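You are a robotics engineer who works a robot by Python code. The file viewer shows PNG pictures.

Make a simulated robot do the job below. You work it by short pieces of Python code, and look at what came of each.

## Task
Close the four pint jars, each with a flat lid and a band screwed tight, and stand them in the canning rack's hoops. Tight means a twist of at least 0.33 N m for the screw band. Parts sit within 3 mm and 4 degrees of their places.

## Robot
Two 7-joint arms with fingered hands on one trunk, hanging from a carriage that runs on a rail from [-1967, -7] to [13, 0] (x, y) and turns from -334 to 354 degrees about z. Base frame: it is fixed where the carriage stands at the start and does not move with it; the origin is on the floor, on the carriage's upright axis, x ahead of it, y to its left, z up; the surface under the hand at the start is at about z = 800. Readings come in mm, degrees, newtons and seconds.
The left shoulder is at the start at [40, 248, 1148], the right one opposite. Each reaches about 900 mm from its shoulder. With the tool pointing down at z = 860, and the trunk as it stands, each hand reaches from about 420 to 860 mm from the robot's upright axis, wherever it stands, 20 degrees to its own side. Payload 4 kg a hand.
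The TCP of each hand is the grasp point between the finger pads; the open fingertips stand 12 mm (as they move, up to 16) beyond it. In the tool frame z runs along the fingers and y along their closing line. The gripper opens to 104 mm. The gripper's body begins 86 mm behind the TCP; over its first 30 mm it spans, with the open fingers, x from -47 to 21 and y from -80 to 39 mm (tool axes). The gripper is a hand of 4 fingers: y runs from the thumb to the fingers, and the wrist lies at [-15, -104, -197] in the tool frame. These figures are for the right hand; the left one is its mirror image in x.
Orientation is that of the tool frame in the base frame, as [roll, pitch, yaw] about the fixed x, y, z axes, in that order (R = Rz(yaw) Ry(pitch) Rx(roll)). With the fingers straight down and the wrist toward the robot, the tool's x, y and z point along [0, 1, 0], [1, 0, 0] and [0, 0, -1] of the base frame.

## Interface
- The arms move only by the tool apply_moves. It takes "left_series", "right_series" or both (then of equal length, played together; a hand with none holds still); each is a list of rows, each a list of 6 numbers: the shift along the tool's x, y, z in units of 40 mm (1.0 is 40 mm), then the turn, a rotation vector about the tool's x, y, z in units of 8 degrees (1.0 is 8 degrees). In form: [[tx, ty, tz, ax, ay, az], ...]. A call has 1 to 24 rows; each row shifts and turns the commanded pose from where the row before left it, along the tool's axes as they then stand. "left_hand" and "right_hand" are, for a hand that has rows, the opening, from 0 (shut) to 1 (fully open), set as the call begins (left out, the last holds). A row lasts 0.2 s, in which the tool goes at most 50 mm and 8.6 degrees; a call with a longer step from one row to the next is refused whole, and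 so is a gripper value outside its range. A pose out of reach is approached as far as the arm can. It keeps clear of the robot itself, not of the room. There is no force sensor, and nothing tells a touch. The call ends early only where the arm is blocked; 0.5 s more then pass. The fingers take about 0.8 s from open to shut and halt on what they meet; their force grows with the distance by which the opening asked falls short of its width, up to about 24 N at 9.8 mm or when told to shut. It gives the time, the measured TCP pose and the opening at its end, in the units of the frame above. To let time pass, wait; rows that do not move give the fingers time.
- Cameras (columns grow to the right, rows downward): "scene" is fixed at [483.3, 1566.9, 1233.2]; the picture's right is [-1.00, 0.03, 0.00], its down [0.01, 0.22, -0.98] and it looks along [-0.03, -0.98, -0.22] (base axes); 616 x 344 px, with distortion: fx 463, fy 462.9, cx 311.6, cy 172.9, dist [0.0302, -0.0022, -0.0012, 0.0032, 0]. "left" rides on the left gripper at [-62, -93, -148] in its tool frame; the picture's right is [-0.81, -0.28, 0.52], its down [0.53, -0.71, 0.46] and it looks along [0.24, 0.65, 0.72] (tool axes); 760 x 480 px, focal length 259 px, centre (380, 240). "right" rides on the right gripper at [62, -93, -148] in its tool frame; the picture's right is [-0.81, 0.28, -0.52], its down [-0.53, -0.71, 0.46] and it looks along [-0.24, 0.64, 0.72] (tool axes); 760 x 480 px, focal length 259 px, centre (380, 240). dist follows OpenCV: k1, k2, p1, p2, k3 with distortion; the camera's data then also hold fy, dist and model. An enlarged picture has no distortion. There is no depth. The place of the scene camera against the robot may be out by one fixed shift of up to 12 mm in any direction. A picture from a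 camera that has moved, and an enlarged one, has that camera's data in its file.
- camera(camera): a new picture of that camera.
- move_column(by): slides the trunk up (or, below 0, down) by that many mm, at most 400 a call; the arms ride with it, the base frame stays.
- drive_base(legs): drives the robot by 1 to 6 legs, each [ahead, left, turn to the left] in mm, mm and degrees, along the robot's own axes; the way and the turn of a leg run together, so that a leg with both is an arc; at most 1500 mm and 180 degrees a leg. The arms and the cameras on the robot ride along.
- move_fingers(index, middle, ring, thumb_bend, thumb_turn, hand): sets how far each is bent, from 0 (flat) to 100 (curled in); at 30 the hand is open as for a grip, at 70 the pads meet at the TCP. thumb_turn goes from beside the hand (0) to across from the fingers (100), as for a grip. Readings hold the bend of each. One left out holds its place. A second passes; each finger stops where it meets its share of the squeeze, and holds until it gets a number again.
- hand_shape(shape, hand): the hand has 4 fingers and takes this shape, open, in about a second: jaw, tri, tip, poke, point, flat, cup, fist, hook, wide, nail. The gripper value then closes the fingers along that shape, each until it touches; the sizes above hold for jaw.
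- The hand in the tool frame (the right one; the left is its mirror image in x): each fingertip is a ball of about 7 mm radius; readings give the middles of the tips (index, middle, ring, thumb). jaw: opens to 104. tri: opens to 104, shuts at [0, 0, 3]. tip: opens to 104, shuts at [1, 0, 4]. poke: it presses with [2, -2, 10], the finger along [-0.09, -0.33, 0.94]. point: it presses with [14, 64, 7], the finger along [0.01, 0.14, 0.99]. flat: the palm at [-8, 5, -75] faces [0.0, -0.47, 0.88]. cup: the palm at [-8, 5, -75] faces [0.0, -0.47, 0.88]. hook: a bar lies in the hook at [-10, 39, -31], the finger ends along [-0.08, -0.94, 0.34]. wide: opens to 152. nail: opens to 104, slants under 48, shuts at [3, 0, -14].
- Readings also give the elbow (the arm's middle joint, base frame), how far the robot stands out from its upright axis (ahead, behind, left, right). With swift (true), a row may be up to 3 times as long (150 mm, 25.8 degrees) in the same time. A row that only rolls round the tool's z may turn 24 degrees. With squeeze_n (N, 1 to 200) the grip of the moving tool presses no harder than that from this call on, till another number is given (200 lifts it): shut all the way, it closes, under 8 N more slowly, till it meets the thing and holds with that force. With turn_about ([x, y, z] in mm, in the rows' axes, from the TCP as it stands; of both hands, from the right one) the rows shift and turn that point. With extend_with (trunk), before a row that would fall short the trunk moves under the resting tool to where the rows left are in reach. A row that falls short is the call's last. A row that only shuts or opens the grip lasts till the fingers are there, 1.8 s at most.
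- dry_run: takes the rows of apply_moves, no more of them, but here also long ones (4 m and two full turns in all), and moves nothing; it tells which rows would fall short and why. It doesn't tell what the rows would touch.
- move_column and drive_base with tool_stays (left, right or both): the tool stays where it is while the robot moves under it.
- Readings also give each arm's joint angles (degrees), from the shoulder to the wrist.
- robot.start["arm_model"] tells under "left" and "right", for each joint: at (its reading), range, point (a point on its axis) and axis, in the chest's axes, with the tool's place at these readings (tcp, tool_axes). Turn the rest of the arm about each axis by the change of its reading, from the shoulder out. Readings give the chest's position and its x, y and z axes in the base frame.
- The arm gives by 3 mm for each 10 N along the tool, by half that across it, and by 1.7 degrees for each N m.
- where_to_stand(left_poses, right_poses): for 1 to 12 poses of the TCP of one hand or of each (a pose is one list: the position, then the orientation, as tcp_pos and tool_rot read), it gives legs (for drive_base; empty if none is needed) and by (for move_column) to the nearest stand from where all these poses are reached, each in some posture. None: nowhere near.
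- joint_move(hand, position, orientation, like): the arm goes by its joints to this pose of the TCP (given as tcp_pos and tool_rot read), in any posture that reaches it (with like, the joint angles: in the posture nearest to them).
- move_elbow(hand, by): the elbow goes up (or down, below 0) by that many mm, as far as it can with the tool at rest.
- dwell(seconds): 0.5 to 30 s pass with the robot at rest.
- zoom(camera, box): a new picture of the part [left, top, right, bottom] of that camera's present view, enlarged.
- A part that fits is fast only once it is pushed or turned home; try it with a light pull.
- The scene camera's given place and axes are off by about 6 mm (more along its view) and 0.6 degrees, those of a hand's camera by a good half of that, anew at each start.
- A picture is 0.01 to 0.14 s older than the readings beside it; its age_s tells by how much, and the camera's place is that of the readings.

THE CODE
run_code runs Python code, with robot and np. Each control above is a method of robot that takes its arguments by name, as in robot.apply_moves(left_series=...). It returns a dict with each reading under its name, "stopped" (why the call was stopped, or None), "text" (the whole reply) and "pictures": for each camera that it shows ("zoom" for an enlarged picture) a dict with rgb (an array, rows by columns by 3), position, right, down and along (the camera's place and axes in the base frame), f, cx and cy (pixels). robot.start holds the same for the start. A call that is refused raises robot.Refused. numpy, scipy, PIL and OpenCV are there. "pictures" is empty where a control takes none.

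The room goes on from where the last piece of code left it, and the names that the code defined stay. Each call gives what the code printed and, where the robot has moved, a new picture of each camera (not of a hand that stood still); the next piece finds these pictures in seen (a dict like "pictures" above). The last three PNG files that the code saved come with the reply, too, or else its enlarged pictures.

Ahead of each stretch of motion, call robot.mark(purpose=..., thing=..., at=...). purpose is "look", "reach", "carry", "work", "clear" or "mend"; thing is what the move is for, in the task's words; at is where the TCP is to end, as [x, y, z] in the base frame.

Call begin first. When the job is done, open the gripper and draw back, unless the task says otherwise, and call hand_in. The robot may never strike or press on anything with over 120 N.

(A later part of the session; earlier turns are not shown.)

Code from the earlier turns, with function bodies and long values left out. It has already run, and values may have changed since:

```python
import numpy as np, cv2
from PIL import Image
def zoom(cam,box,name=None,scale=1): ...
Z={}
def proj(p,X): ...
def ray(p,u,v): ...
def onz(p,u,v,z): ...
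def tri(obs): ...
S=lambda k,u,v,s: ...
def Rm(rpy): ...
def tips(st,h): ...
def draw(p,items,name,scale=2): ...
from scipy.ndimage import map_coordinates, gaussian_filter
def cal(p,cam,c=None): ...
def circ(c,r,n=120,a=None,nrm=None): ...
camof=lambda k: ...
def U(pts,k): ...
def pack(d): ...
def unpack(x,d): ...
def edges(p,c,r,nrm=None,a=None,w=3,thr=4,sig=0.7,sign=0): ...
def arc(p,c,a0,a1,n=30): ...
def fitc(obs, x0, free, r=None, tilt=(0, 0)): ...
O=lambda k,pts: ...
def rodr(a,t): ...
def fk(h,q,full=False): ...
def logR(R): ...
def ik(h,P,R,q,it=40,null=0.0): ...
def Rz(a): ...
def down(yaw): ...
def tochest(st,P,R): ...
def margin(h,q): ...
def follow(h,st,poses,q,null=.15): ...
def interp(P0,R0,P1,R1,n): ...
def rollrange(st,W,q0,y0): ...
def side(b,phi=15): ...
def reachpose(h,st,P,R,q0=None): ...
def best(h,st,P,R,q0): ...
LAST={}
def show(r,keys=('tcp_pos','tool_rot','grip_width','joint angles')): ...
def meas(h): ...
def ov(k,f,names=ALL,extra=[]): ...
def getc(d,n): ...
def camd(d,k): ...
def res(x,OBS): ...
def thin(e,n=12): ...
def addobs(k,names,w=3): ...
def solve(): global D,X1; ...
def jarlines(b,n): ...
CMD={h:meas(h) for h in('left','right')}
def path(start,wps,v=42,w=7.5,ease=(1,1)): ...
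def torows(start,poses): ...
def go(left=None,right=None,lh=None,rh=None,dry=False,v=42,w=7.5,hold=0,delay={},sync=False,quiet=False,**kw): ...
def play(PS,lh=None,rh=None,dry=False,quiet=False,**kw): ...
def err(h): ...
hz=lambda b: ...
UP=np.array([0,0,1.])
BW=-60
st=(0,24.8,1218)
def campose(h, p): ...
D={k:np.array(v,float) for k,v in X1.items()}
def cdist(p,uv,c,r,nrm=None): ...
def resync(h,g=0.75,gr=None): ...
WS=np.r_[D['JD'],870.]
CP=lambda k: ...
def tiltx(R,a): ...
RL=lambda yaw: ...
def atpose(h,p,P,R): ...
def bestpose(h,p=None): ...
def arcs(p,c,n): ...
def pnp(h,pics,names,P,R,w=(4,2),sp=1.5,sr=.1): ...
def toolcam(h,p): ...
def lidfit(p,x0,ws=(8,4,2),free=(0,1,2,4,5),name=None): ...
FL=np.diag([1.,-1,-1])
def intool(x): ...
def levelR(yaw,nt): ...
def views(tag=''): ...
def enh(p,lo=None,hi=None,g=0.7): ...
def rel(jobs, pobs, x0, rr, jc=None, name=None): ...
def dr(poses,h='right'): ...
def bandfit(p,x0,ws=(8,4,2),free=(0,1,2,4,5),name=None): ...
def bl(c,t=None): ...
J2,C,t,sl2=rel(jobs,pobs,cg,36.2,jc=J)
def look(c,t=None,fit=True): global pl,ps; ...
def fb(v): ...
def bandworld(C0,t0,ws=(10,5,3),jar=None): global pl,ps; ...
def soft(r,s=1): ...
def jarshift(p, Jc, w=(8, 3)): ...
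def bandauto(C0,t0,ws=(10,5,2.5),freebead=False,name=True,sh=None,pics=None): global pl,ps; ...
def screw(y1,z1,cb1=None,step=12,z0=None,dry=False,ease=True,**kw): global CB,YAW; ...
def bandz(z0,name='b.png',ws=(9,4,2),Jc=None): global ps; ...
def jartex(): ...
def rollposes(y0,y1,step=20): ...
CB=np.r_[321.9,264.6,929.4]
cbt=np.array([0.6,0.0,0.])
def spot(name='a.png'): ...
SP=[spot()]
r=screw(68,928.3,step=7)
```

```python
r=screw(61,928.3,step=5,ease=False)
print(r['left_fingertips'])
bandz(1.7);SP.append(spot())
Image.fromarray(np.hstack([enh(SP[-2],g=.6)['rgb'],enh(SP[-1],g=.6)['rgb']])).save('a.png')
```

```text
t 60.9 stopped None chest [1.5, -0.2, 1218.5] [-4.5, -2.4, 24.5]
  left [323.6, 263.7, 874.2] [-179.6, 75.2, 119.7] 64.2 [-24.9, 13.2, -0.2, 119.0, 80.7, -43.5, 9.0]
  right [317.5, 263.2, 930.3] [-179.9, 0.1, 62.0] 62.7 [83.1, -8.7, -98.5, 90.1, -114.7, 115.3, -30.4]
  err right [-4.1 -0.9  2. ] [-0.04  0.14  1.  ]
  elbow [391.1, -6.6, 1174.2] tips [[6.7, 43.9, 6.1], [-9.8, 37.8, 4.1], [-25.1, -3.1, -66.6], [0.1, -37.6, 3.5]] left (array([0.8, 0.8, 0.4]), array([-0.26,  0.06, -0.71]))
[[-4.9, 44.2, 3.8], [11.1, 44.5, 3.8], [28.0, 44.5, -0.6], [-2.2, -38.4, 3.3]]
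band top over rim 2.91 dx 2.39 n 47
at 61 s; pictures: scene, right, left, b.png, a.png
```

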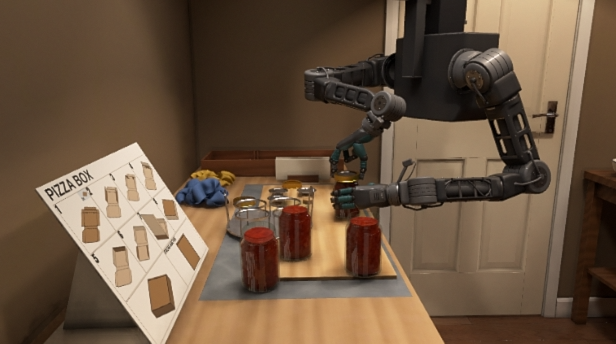

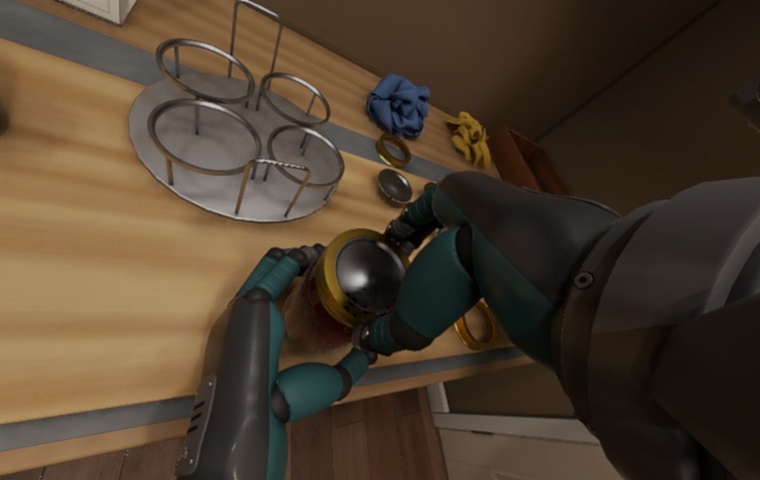

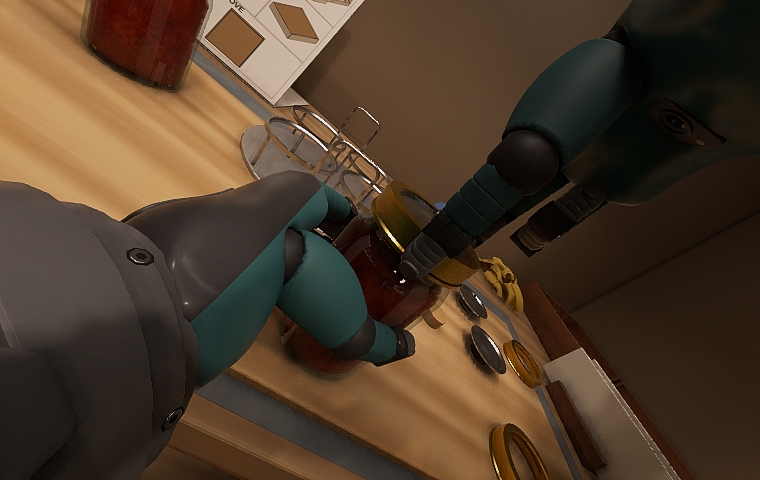

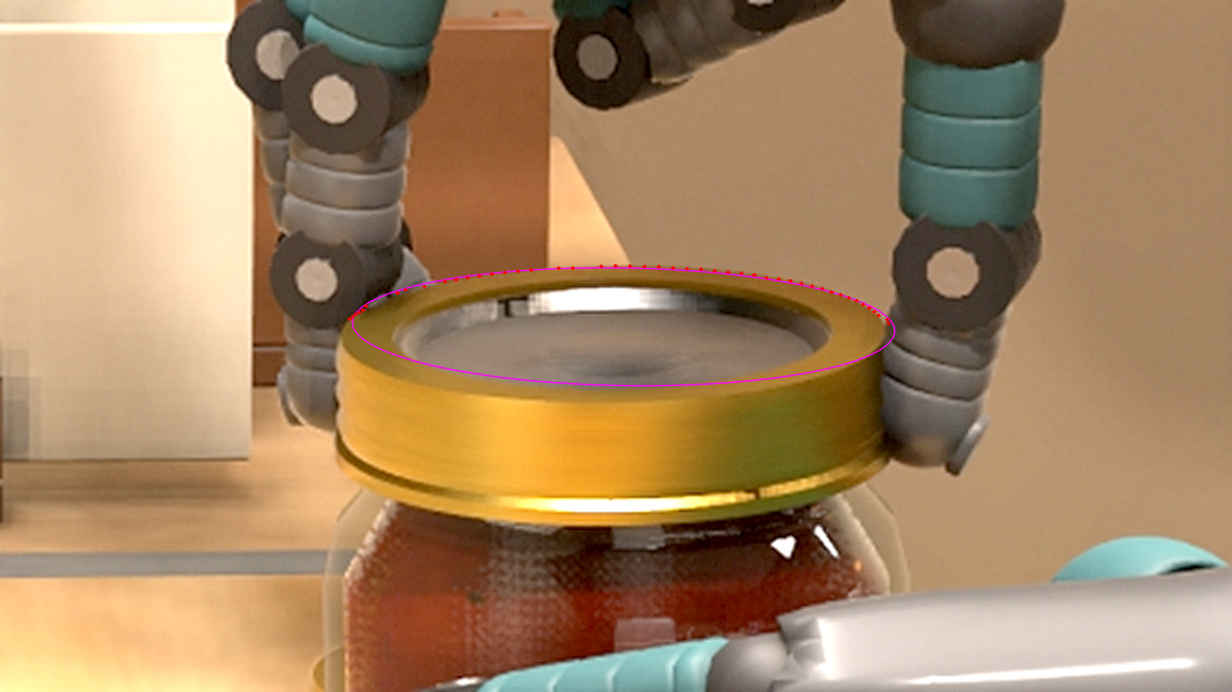

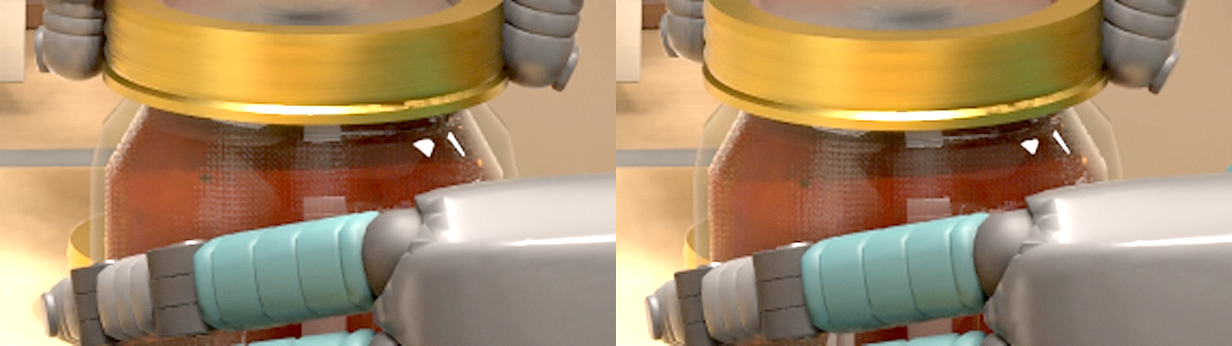

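```python
robot.mark(purpose='reach',thing='closed jar',at=list(map(float,CMD['right'][0])))
go(right=[CMD['right']],rh=0.95,quiet=True)
ps_=rollposes(61,143)
r=play({'right':ps_});YAW=143;print(r['left_fingertips'],err('left'))
bandz(1.8)
Z['rt2']=zoom('right',[320,215,440,365]);print(bandfit(Z['rt2'],np.array([0,0,4,36.2,0,0]),ws=(20,10,4,2),name='c.png'))
Z['lv']=zoom('left',[270,170,520,400]);pl=CP('lv');draw(enh(pl),jarlines(J2+sl2-122.3*UP,UP+[1e-6,0,0])+bl(J2+sl2+1.8*UP),'a.png',1.5)
```

```text
t 64.2 stopped None chest [0.8, -0.4, 1216.9] [-4.5, -2.4, 24.5]
  left [322.2, 263.5, 872.5] [179.1, 74.9, 119.1] 67.6 [-25.7, 12.9, -0.1, 119.8, 80.3, -42.9, 8.9]
  right [322.9, 265.0, 929.9] [179.9, 0.5, 143.5] 97.5 [91.9, 13.4, -106.0, 115.8, -133.8, 69.1, -93.7]
  err right [1.3 0.9 1.6] [-0.22 -0.46  0.5 ]
[[-6.1, 41.9, 4.0], [10.6, 43.5, 3.9], [27.2, 44.4, 0.6], [-0.7, -40.8, 3.4]] (array([-0.6,  0.6, -1.3]), array([ 0.16, -0.09, -0.05]))
band top over rim 1.43 dx -1.24 n 43
[ 1.36  0.14  6.99 36.2   5.05  4.27]
at 64 s; pictures: scene, right, left, b.png, c.png, a.png
```

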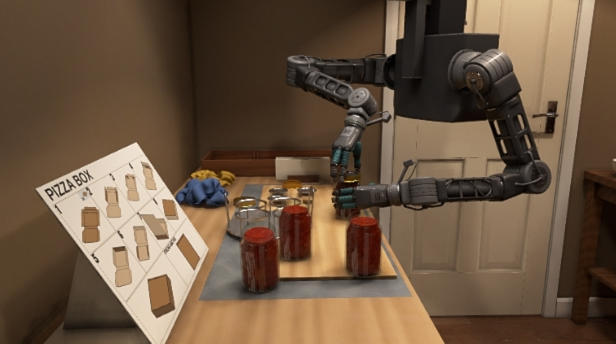

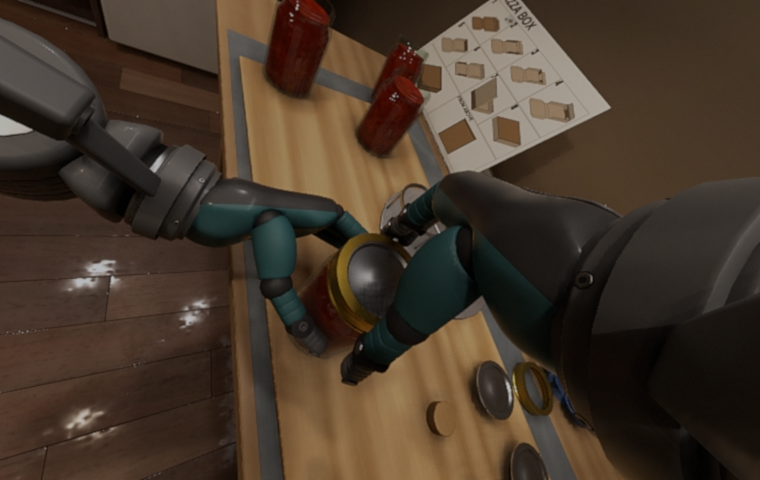

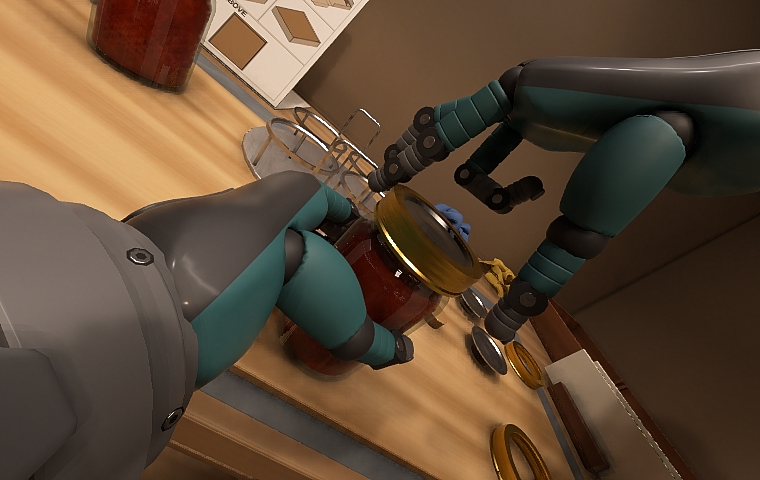

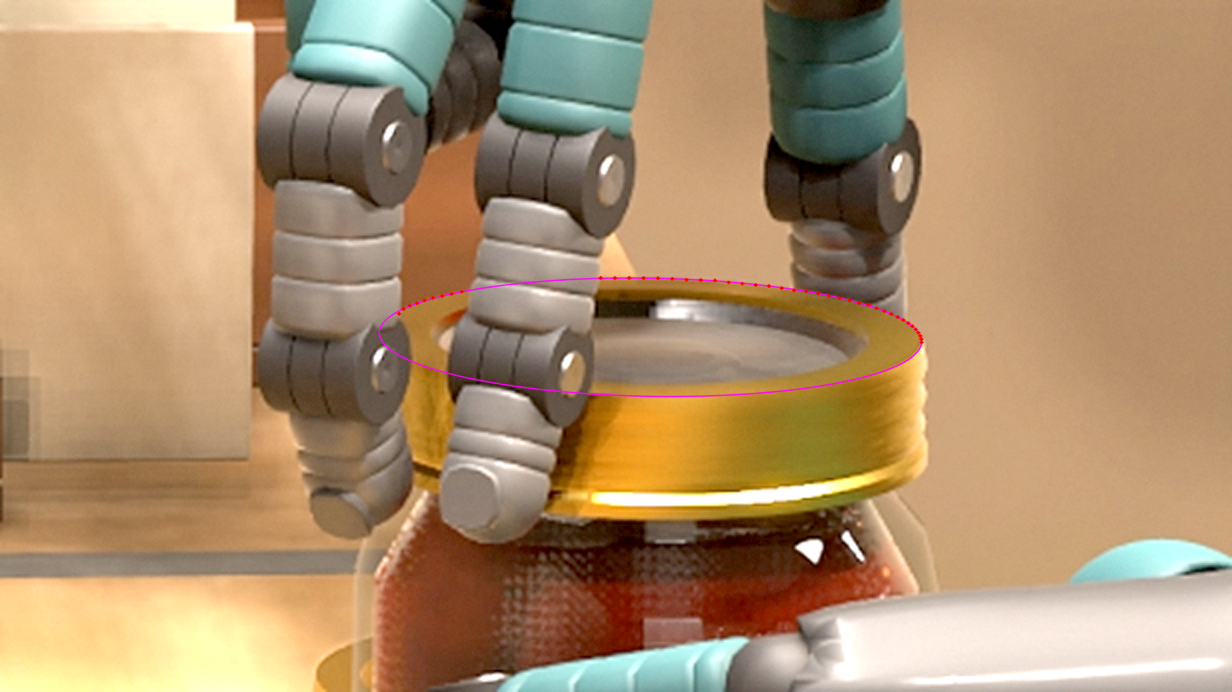

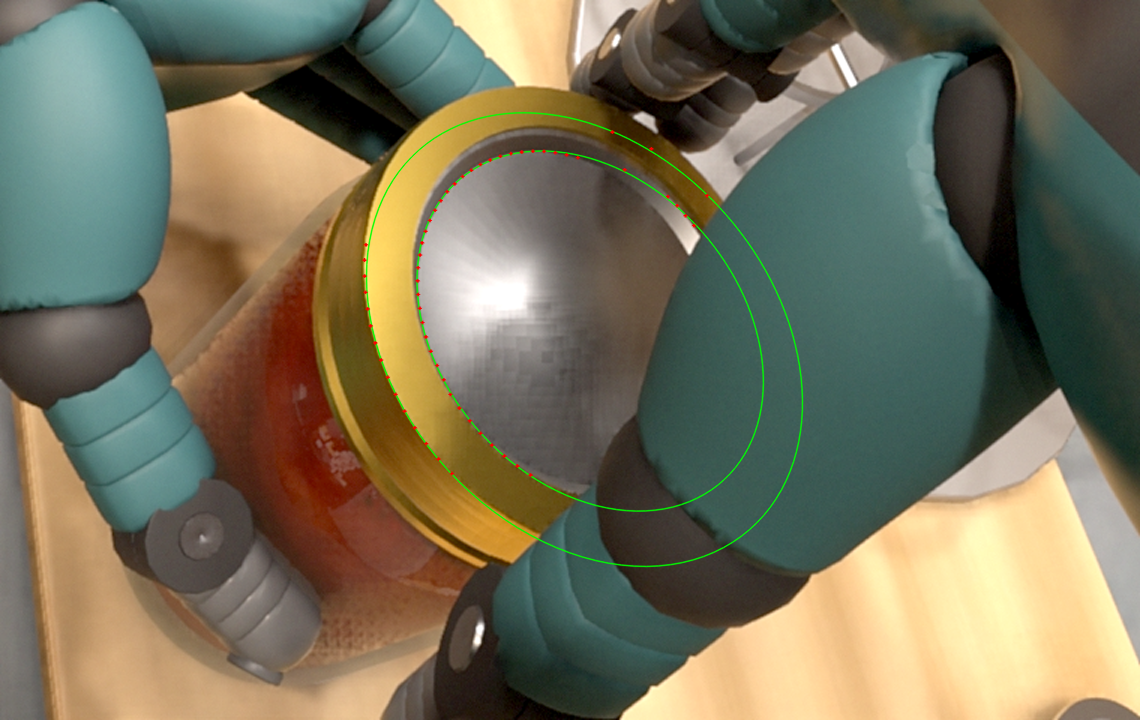

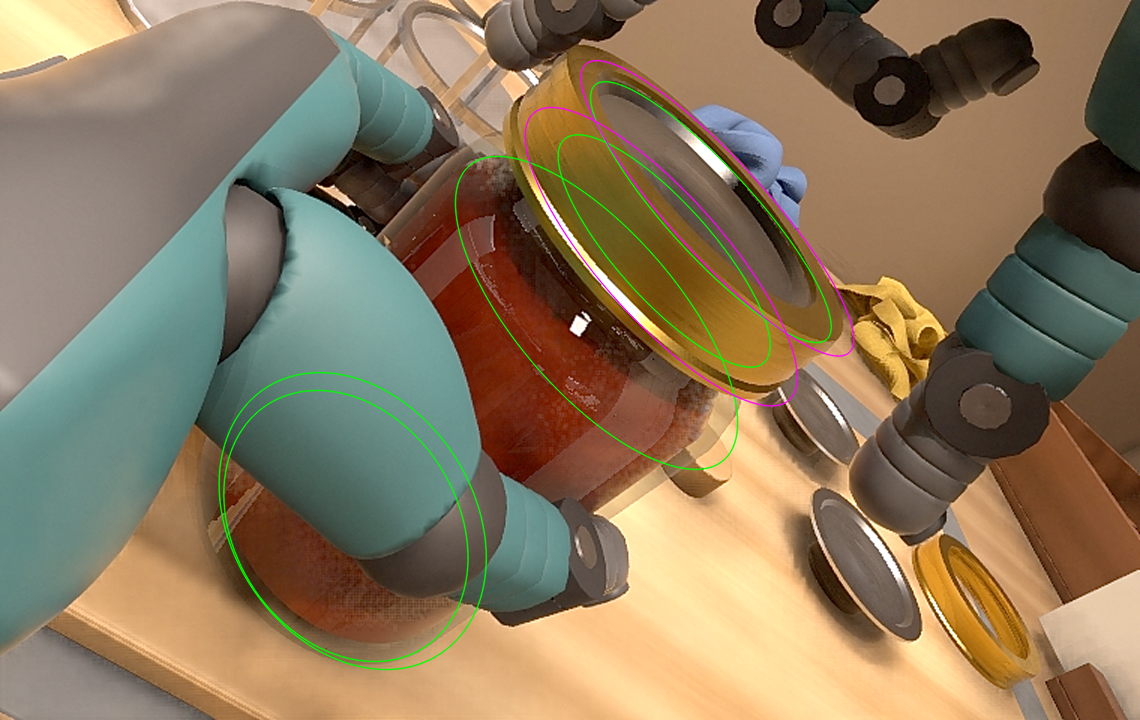

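```python
def bandtool(z=3.5,name='c.png',p=None,rng=7,tilt=None):
    # level band, coarse search on the outer far edge then fine fit
    p=zoom('right',[320,215,440,365]) if p is None else p
    q=toolcam('right',enh(p));R=meas('right')[1];n=FL@R.T@UP
    t=np.degrees([-n[1],n[0]]) if tilt is None else tilt
    im=gaussian_filter(q['rgb'].astype(float),(1.2,1.2,0));G=np.sqrt(sum(np.gradient(im[...,c],axis=a)**2 for c in range(3) for a in(0,1)));G=np.minimum(G,12)
    best=(-1,)
    for dx in np.arange(-rng,rng+.1,.5):
        for dy in np.arange(-rng,rng+.1,.5):
            c=np.array([dx,dy,z]);a=arc(q,c,0,190,40)
            uv=np.r_[proj(q,circ(c,36.2,a=a,nrm=t)),proj(q,circ(c,28.9,a=a,nrm=t))]
            s=map_coordinates(G,[uv[:,1],uv[:,0]],order=1).mean()
            if s>best[0]:best=(s,c)
    x=bandfit(p,np.r_[best[1],36.2,t],ws=(3,2),free=(0,1),name=name)
    print('band in tool (x,y,up)',x[0].round(2),(-x[1]).round(2),x[2].round(2));return x
zt=J2[2]+1.6-CMD['right'][0][2]+0.3
x=bandtool(z=zt,p=Z['rt2'])
P,R=CMD['right'];cj=P+R@(FL@x[:3]);print(cj)
```

```text
band in tool (x,y,up) 2.79 3.33 4.2
[321.39 268.41 932.5 ]
at 64 s; pictures: c.png
```

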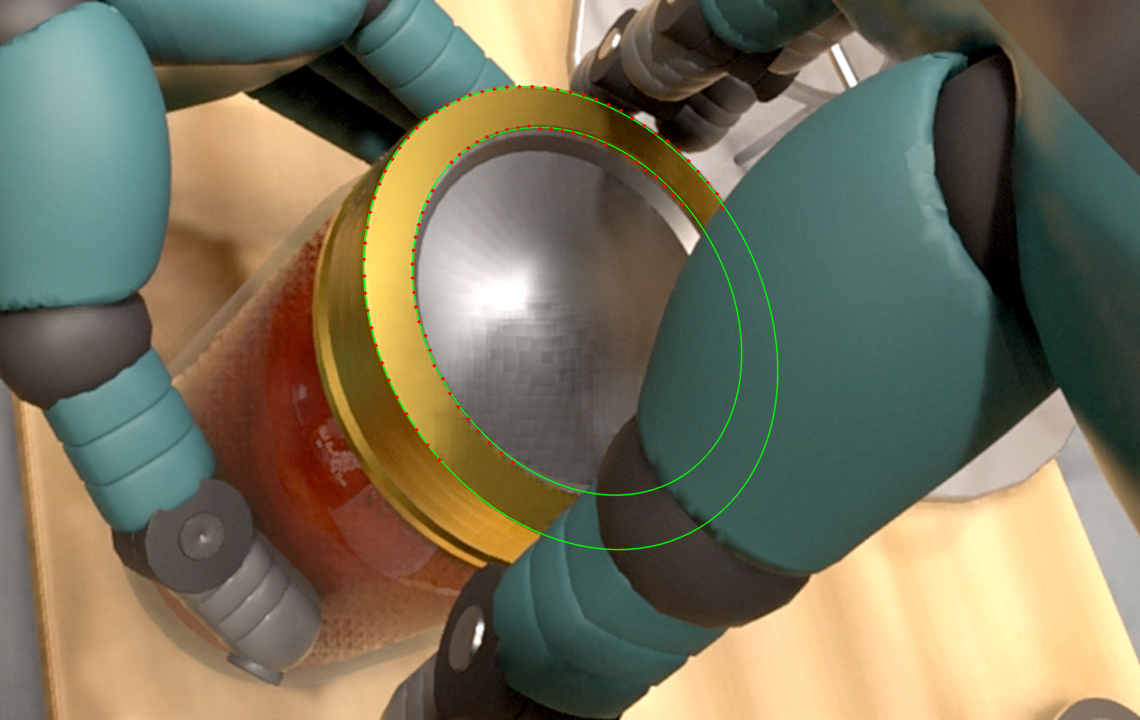

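```python
P,R=CMD['right'];pg=P+R@np.array([2.2,3.3,0])+1.2*UP
go(right=[(pg,down(143))],quiet=True)
go(right=[CMD['right']],rh=0.0,hold=4,quiet=True);print(LAST['right_fingertips'],LAST['right_grip_width'])
robot.mark(purpose='clear',thing='closed jar (left hand lets go)',at=list(map(float,CMD['left'][0])))
go(left=[CMD['left']],lh=1.0,hold=1,quiet=True)
x=bandtool(z=3,name=None)
robot.mark(purpose='carry',thing='closed jar',at=list(map(float,pg+20*UP)))
r=go(right=[(pg+20*UP,down(143))],left=[(WS-30*hz(BW)+4*UP,side(BW))],v=12,sync=True);print(LAST['right_fingertips'])
p=zoom('right',[320,215,440,365]);x=bandfit(p,x,name='c.png');print(x)
Z['sj']=zoom('scene',[305,158,400,222]);ps=CP('sj');cj=CMD['right'][0]+CMD['right'][1]@np.array([.6,0,0])
draw(enh(ps),jarlines(np.r_[cj[:2],808.3+20],UP+[1e-6,0,0]),'b.png',2)
```

```text
[[8.4, 42.2, 5.9], [-9.4, 41.2, 4.0], [-24.9, -6.4, -63.8], [0.0, -39.8, 2.9]] 70.9
band in tool (x,y,up) -0.21 1.92 3.0
t 74.9 stopped None chest [0.3, -0.6, 1216.8] [-4.5, -2.4, 24.5]
  left [308.1, 291.0, 873.0] [179.9, 75.1, 119.9] 98.1 [-26.5, 15.0, 4.0, 119.2, 85.5, -45.1, 7.0]
  right [320.7, 267.9, 950.7] [-180.0, 0.4, 143.3] 71.4 [93.6, 13.3, -103.9, 116.0, -130.6, 70.2, -94.8]
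  err left [ 0.9  0.1 -1. ] [-0.07 -0.07 -0.  ]
  err right [-1.1 -0.1  1.2] [-0.24 -0.32  0.3 ]
[[8.4, 42.2, 5.9], [-8.7, 42.1, 4.0], [-24.4, -4.1, -66.4], [-2.0, -39.1, 3.8]]
[-0.18 -1.91  2.71 36.2  -0.48 -1.22]
at 78 s; pictures: scene, right, left, c.png, b.png
```

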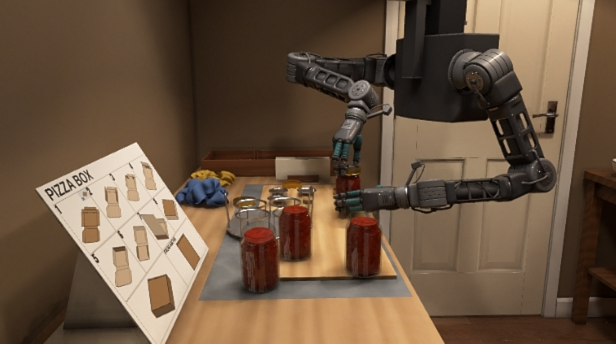

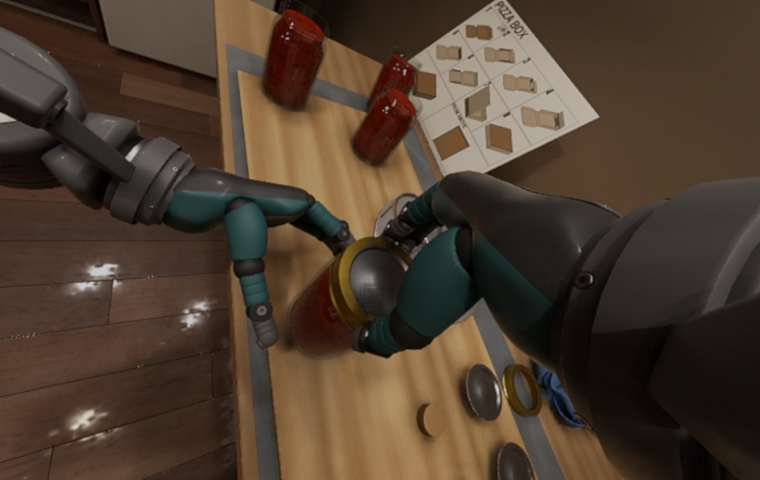

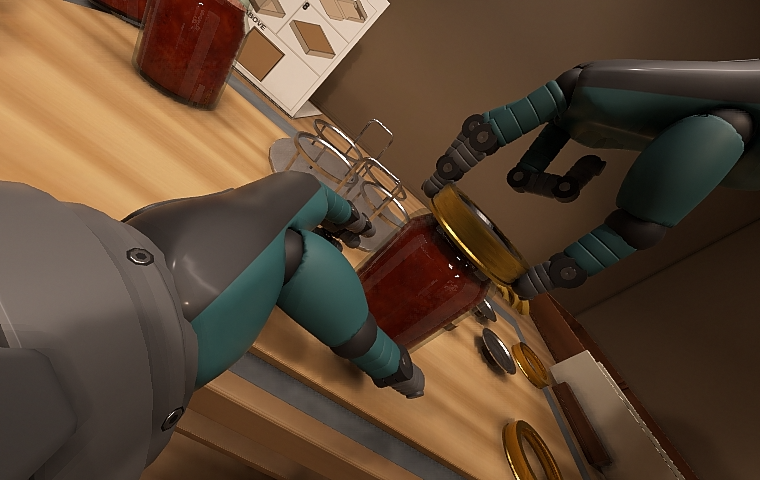

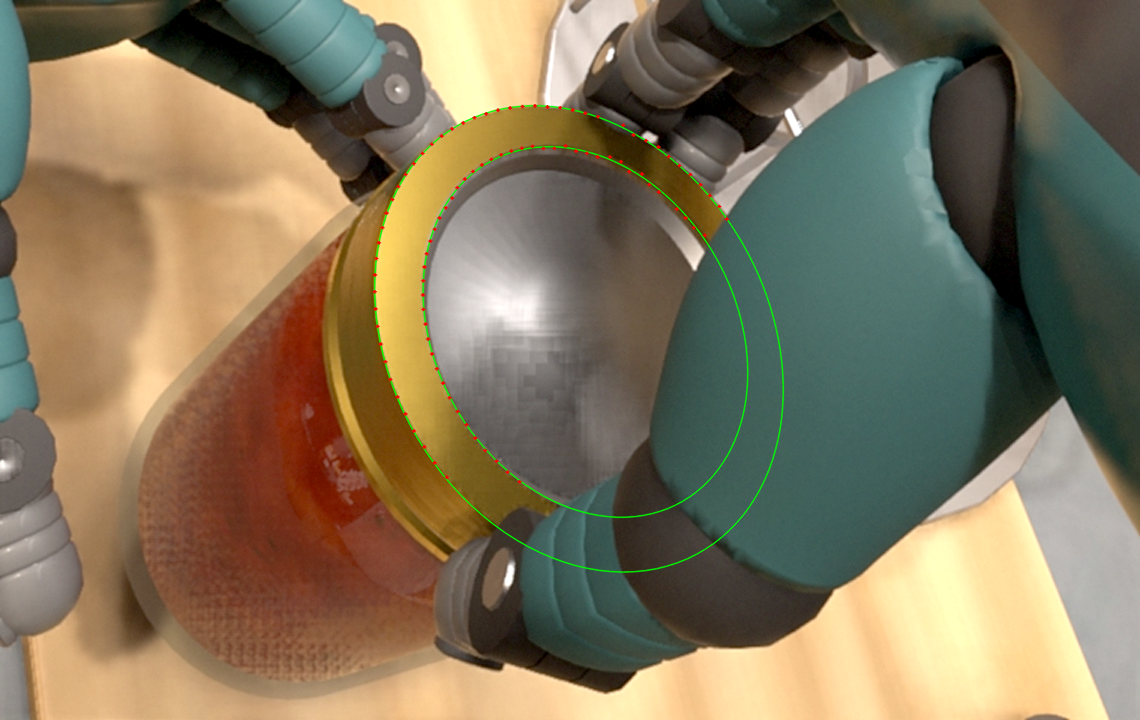

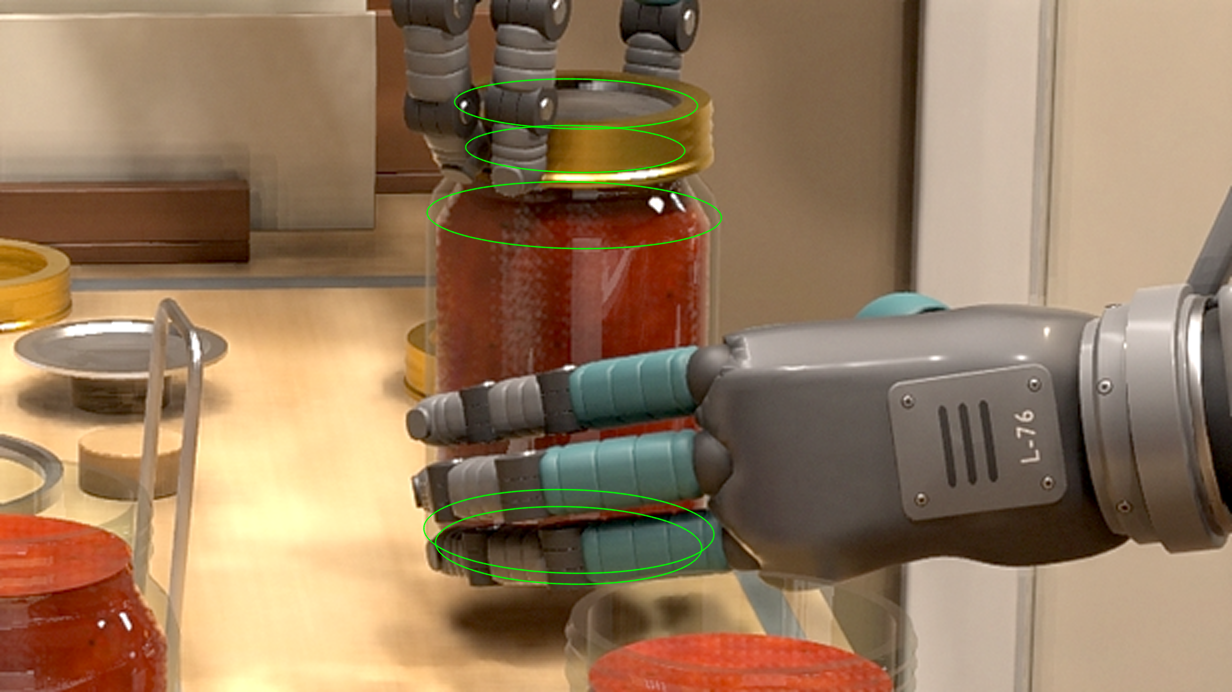

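```python
jt=np.array([-0.2,1.9,0.]);ZG=pg[2]   # TCP height with the jar standing on the board
HP=lambda n,dz,yaw=143:np.r_[D[n],ZG+dz]-down(yaw)@jt
pc=CMD['right'][0];Rr=down(143)
rw=[(np.r_[pc[0]+8,pc[1]+2,ZG+105],Rr),(np.array([420,281,ZG+126]),Rr),(HP('H1',122)+[-45,-7,0],Rr),(HP('H1',85),Rr,25),(HP('H1',60),Rr,14)]
BC=-30;JCg=np.r_[D['JC'],872.]
lw=[(WS-85*hz(BW)+8*UP,side(BW)),(np.array([228,480,885.]),side(-48)),(np.array([226,650,882.]),side(-34)),(JCg-72*hz(BC)+3*UP,side(BC),25)]
PS=go(lw,rw,dry=True,v=36,sync=True)
for (p,R),(p2,R2) in zip(PS['left'],PS['right']):print(p.round(),(p+R@[0,66,6]).round(),(p+R@[0,-66,6]).round(),p2.round())
```

```text
left 14 rows: every row is in reach
left fingertips at the last pose, as now bent (base frame): [[306.0, 737.0, 879.0], [303.0, 739.0, 862.0], [296.0, 743.0, 847.0], [244.0, 636.0, 874.0]]
right 14 rows: every row is in reach
right fingertips at the last pose, as now bent (base frame): [[619.0, 345.0, 985.0], [632.0, 334.0, 987.0], [617.0, 287.0, 1057.0], [577.0, 274.0, 988.0]]
[299. 304. 875.] [359. 332. 874.] [245. 266. 874.] [322. 268. 968.]
[284. 330. 877.] [344. 358. 876.] [230. 292. 876.] [ 324.  269. 1003.]
[267. 364. 880.] [327. 393. 878.] [213. 325. 878.] [ 329.  270. 1033.]
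[250. 399. 882.] [308. 431. 881.] [198. 358. 881.] [ 352.  273. 1046.]
[236. 435. 884.] [292. 471. 882.] [187. 391. 882.] [ 396.  278. 1054.]
[228. 472. 885.] [282. 511. 883.] [183. 424. 883.] [ 437.  283. 1055.]
[227. 510. 885.] [279. 553. 883.] [184. 460. 883.] [ 479.  288. 1055.]
[227. 553. 884.] [275. 598. 883.] [187. 500. 883.] [ 519.  293. 1054.]
[226. 595. 884.] [272. 643. 882.] [190. 540. 882.] [ 552.  297. 1052.]
[226. 631. 883.] [269. 681. 881.] [192. 574. 881.] [ 580.  302. 1041.]
[227. 657. 882.] [268. 708. 880.] [196. 598. 880.] [ 599.  305. 1020.]
[245. 676. 879.] [284. 729. 877.] [215. 616. 877.] [ 601.  305. 1004.]
[263. 685. 876.] [301. 739. 875.] [234. 625. 875.] [601. 305. 994.]
[272. 689. 875.] [310. 743. 873.] [244. 629. 873.] [601. 305. 989.]
at 80 s; pictures: scene
```

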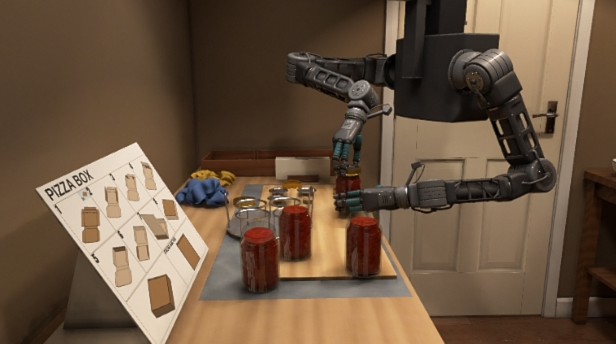

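```python
p=robot.camera(camera='right')['pictures']['right']
print('white cabinet foot',onz(p,105,35,0),onz(p,215,62,0),onz(p,105,35,100),'table end',onz(p,222,0,798))
o=follow('left',st,PS['left'],LAST['left_joint angles'],null=.05)
print([(Rz(24.8)@fk('left',q,True)[3][3]+[0,0,1218]).round() for q,e in o[::4]+[o[-1]]])
```

```text
white cabinet foot [-114.99 1845.94    0.  ] [ 314.78 1923.29    0.  ] [ -84.89 1698.85  100.  ] table end [258.05 882.99 798.  ]
[array([-211.,  278.,  928.]), array([-231.,  295.,  941.]), array([-189.,  344.,  933.]), array([-132.,  388.,  933.]), array([-124.,  390.,  933.])]
at 82 s; pictures: none, as the robot has not moved
```

```python
robot.mark(purpose='carry',thing='closed jar to the rack (left hand reaches for the second jar)',at=list(map(float,HP('H1',60))))
r=go(lw,rw,v=36,sync=True);print(r['right_fingertips'],r['left_elbow'],r['right_elbow'])
Z['rh']=zoom('right',[200,200,450,430]);Z['sh']=zoom('scene',[215,150,300,232]);Z['lh']=zoom('left',[400,100,700,400])
P,R=bestpose('right',Z['rh']);cj=P+R@jt
its=jarlines(np.r_[cj[:2],P[2]-121.2],UP+[1e-6,0,0])[:3]+[('line',circ(*getc(D,n)[:2]),(255,0,255)) for n in('H1i','H1o','H3i','H2i','H4i')]
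draw(enh(atpose('right',Z['rh'],P,R)),its,'a.png',1.5);draw(enh(CP('sh')),its,'b.png',2);draw(enh(CP('lh')),its+jarlines(np.r_[D['JC'],808.3],UP+[1e-6,0,0]),'c.png',1.5)
```

```text
t 86.4 stopped None chest [-0.5, -0.4, 1215.8] [-4.5, -2.4, 24.5]
  left [274.6, 688.6, 873.6] [-179.0, 75.2, 150.8] 98.1 [-4.3, 29.6, 28.4, 78.5, 102.3, -48.5, 1.3]
  right [599.2, 305.4, 989.7] [179.8, 0.2, 143.3] 67.6 [90.8, 15.6, -95.8, 70.6, -107.3, 52.5, -146.1]
  err left [ 2.8 -0.4 -1.4] [-0.32 -0.05 -0.17]
  err right [-1.6  0.5  0.2] [ 0.04 -0.28  0.3 ]
[[8.2, 43.0, 5.5], [-8.7, 42.1, 4.0], [-24.4, -4.1, -66.4], [-1.2, -37.5, 2.8]] [-135.3, 400.7, 941.6] [456.8, -126.6, 1218.8]
at 88 s; pictures: scene, right, left, a.png, b.png, c.png
```

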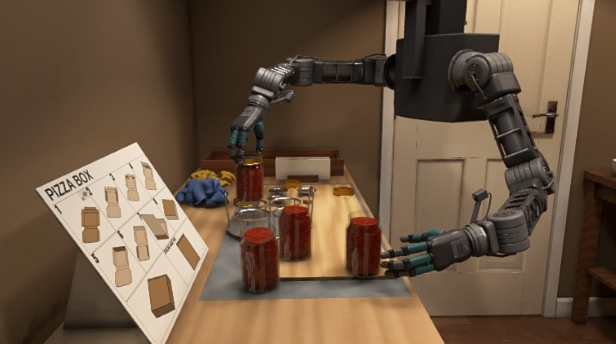

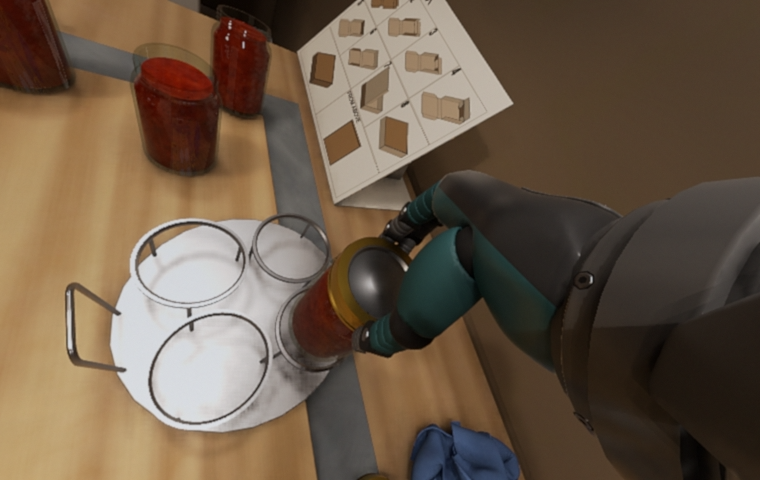

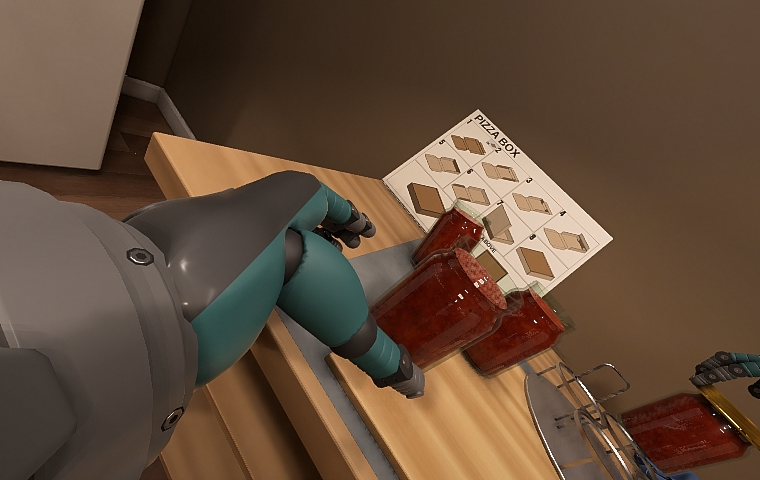

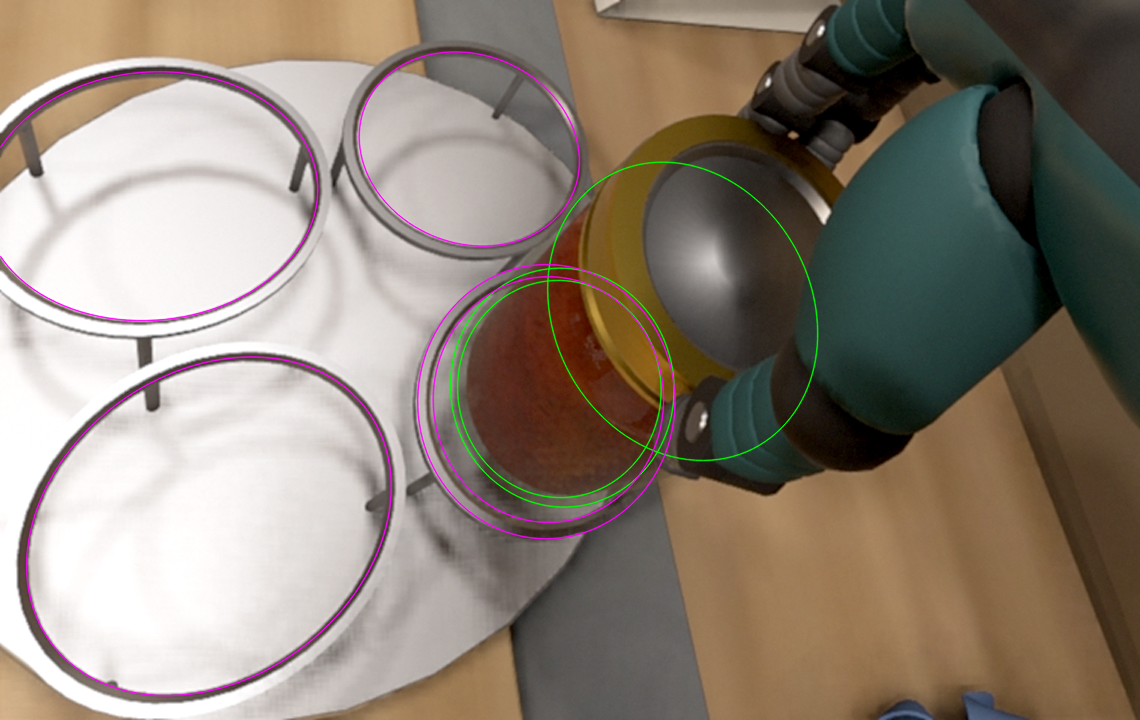

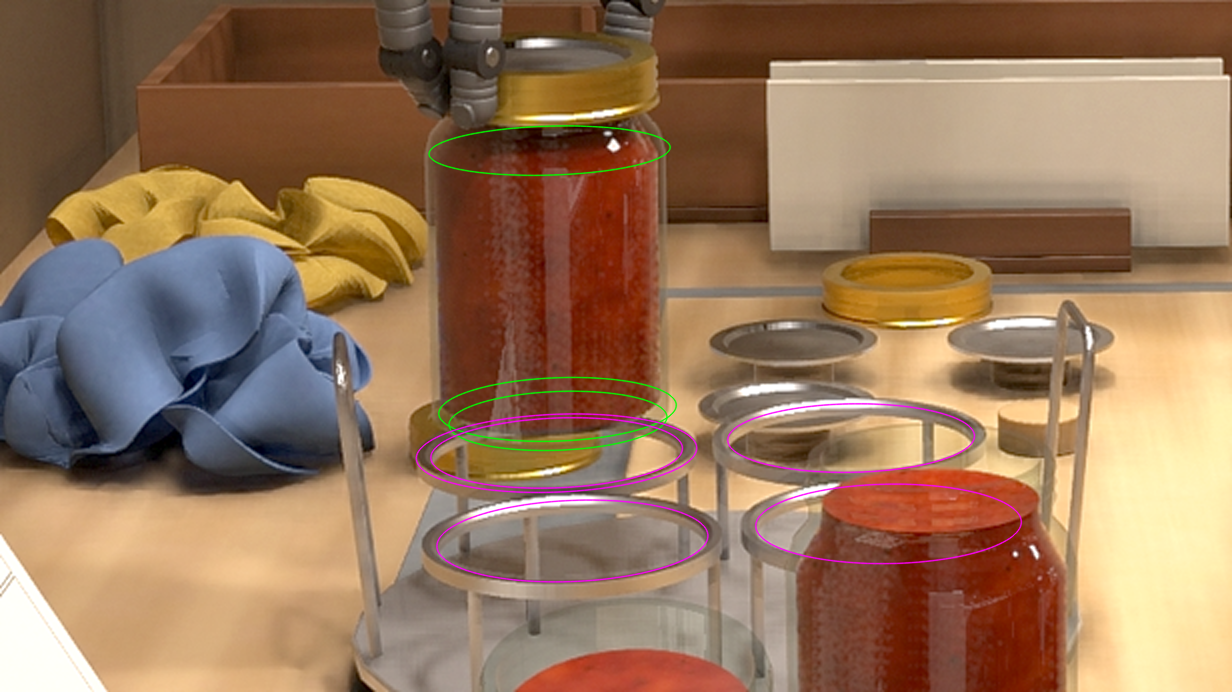

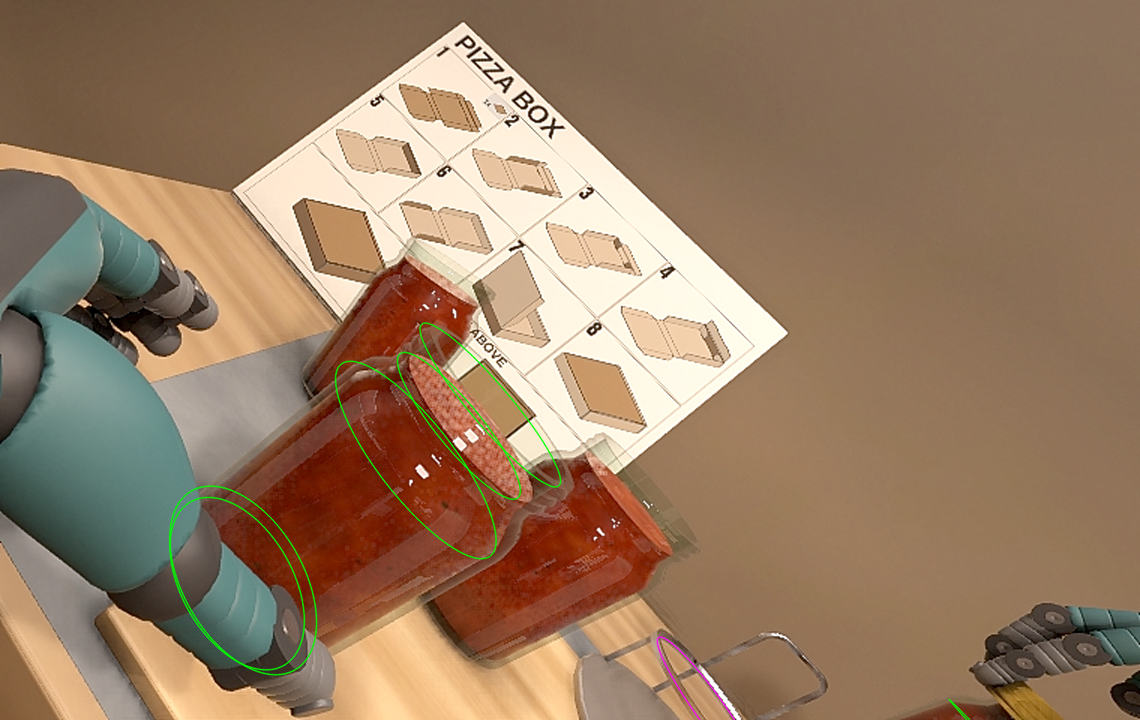

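```python
robot.mark(purpose='carry',thing='closed jar into the hoop',at=list(map(float,HP('H1',4.5))))
dxy=np.array([-0.3,0,0])
r=go([(JCg+0.5*hz(BC)+[0,-0.8,2],side(BC),14)],[(HP('H1',40)+dxy,Rr,10),(HP('H1',4.3)+dxy,Rr,10)],sync=True);print(r['right_fingertips'])
Z['rh']=zoom('right',[200,200,450,430]);Z['sh']=zoom('scene',[215,165,300,240]);Z['lh']=zoom('left',[270,170,520,400])
P,R=bestpose('right',Z['rh']);cj=P+R@jt
its=jarlines(np.r_[D['H1'],813.5],UP+[1e-6,0,0])[:3]+[('line',circ(*getc(D,n)[:2]),(255,0,255)) for n in('H1i','H1o','H3i','H2i','H4i')]+bl(np.r_[D['H1'],813.5+124])
draw(enh(atpose('right',Z['rh'],P,R)),its,'a.png',1.5);draw(enh(CP('sh')),its,'b.png',2);draw(enh(CP('lh')),jarlines(np.r_[D['JC'],808.3],UP+[1e-6,0,0]),'c.png',1.5)
```

```text
t 90.6 stopped None chest [-0.3, 0.4, 1217.8] [-4.5, -2.4, 24.5]
  left [336.3, 652.6, 872.6] [-179.0, 75.2, 150.8] 98.1 [-1.4, 27.5, 20.4, 81.8, 97.1, -40.7, 6.1]
  right [600.7, 305.7, 936.8] [179.7, 0.2, 143.2] 67.9 [86.3, 14.7, -98.1, 68.6, -110.9, 47.9, -144.7]
  err left [ 1.7  0.7 -1.4] [-0.32 -0.05 -0.17]
  err right [0.2 0.8 3. ] [ 0.12 -0.34  0.2 ]
[[8.2, 43.0, 5.5], [-8.7, 42.1, 4.0], [-24.4, -4.1, -66.4], [1.2, -38.7, 3.1]]
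at 92 s; pictures: scene, right, left, a.png, b.png, c.png
```

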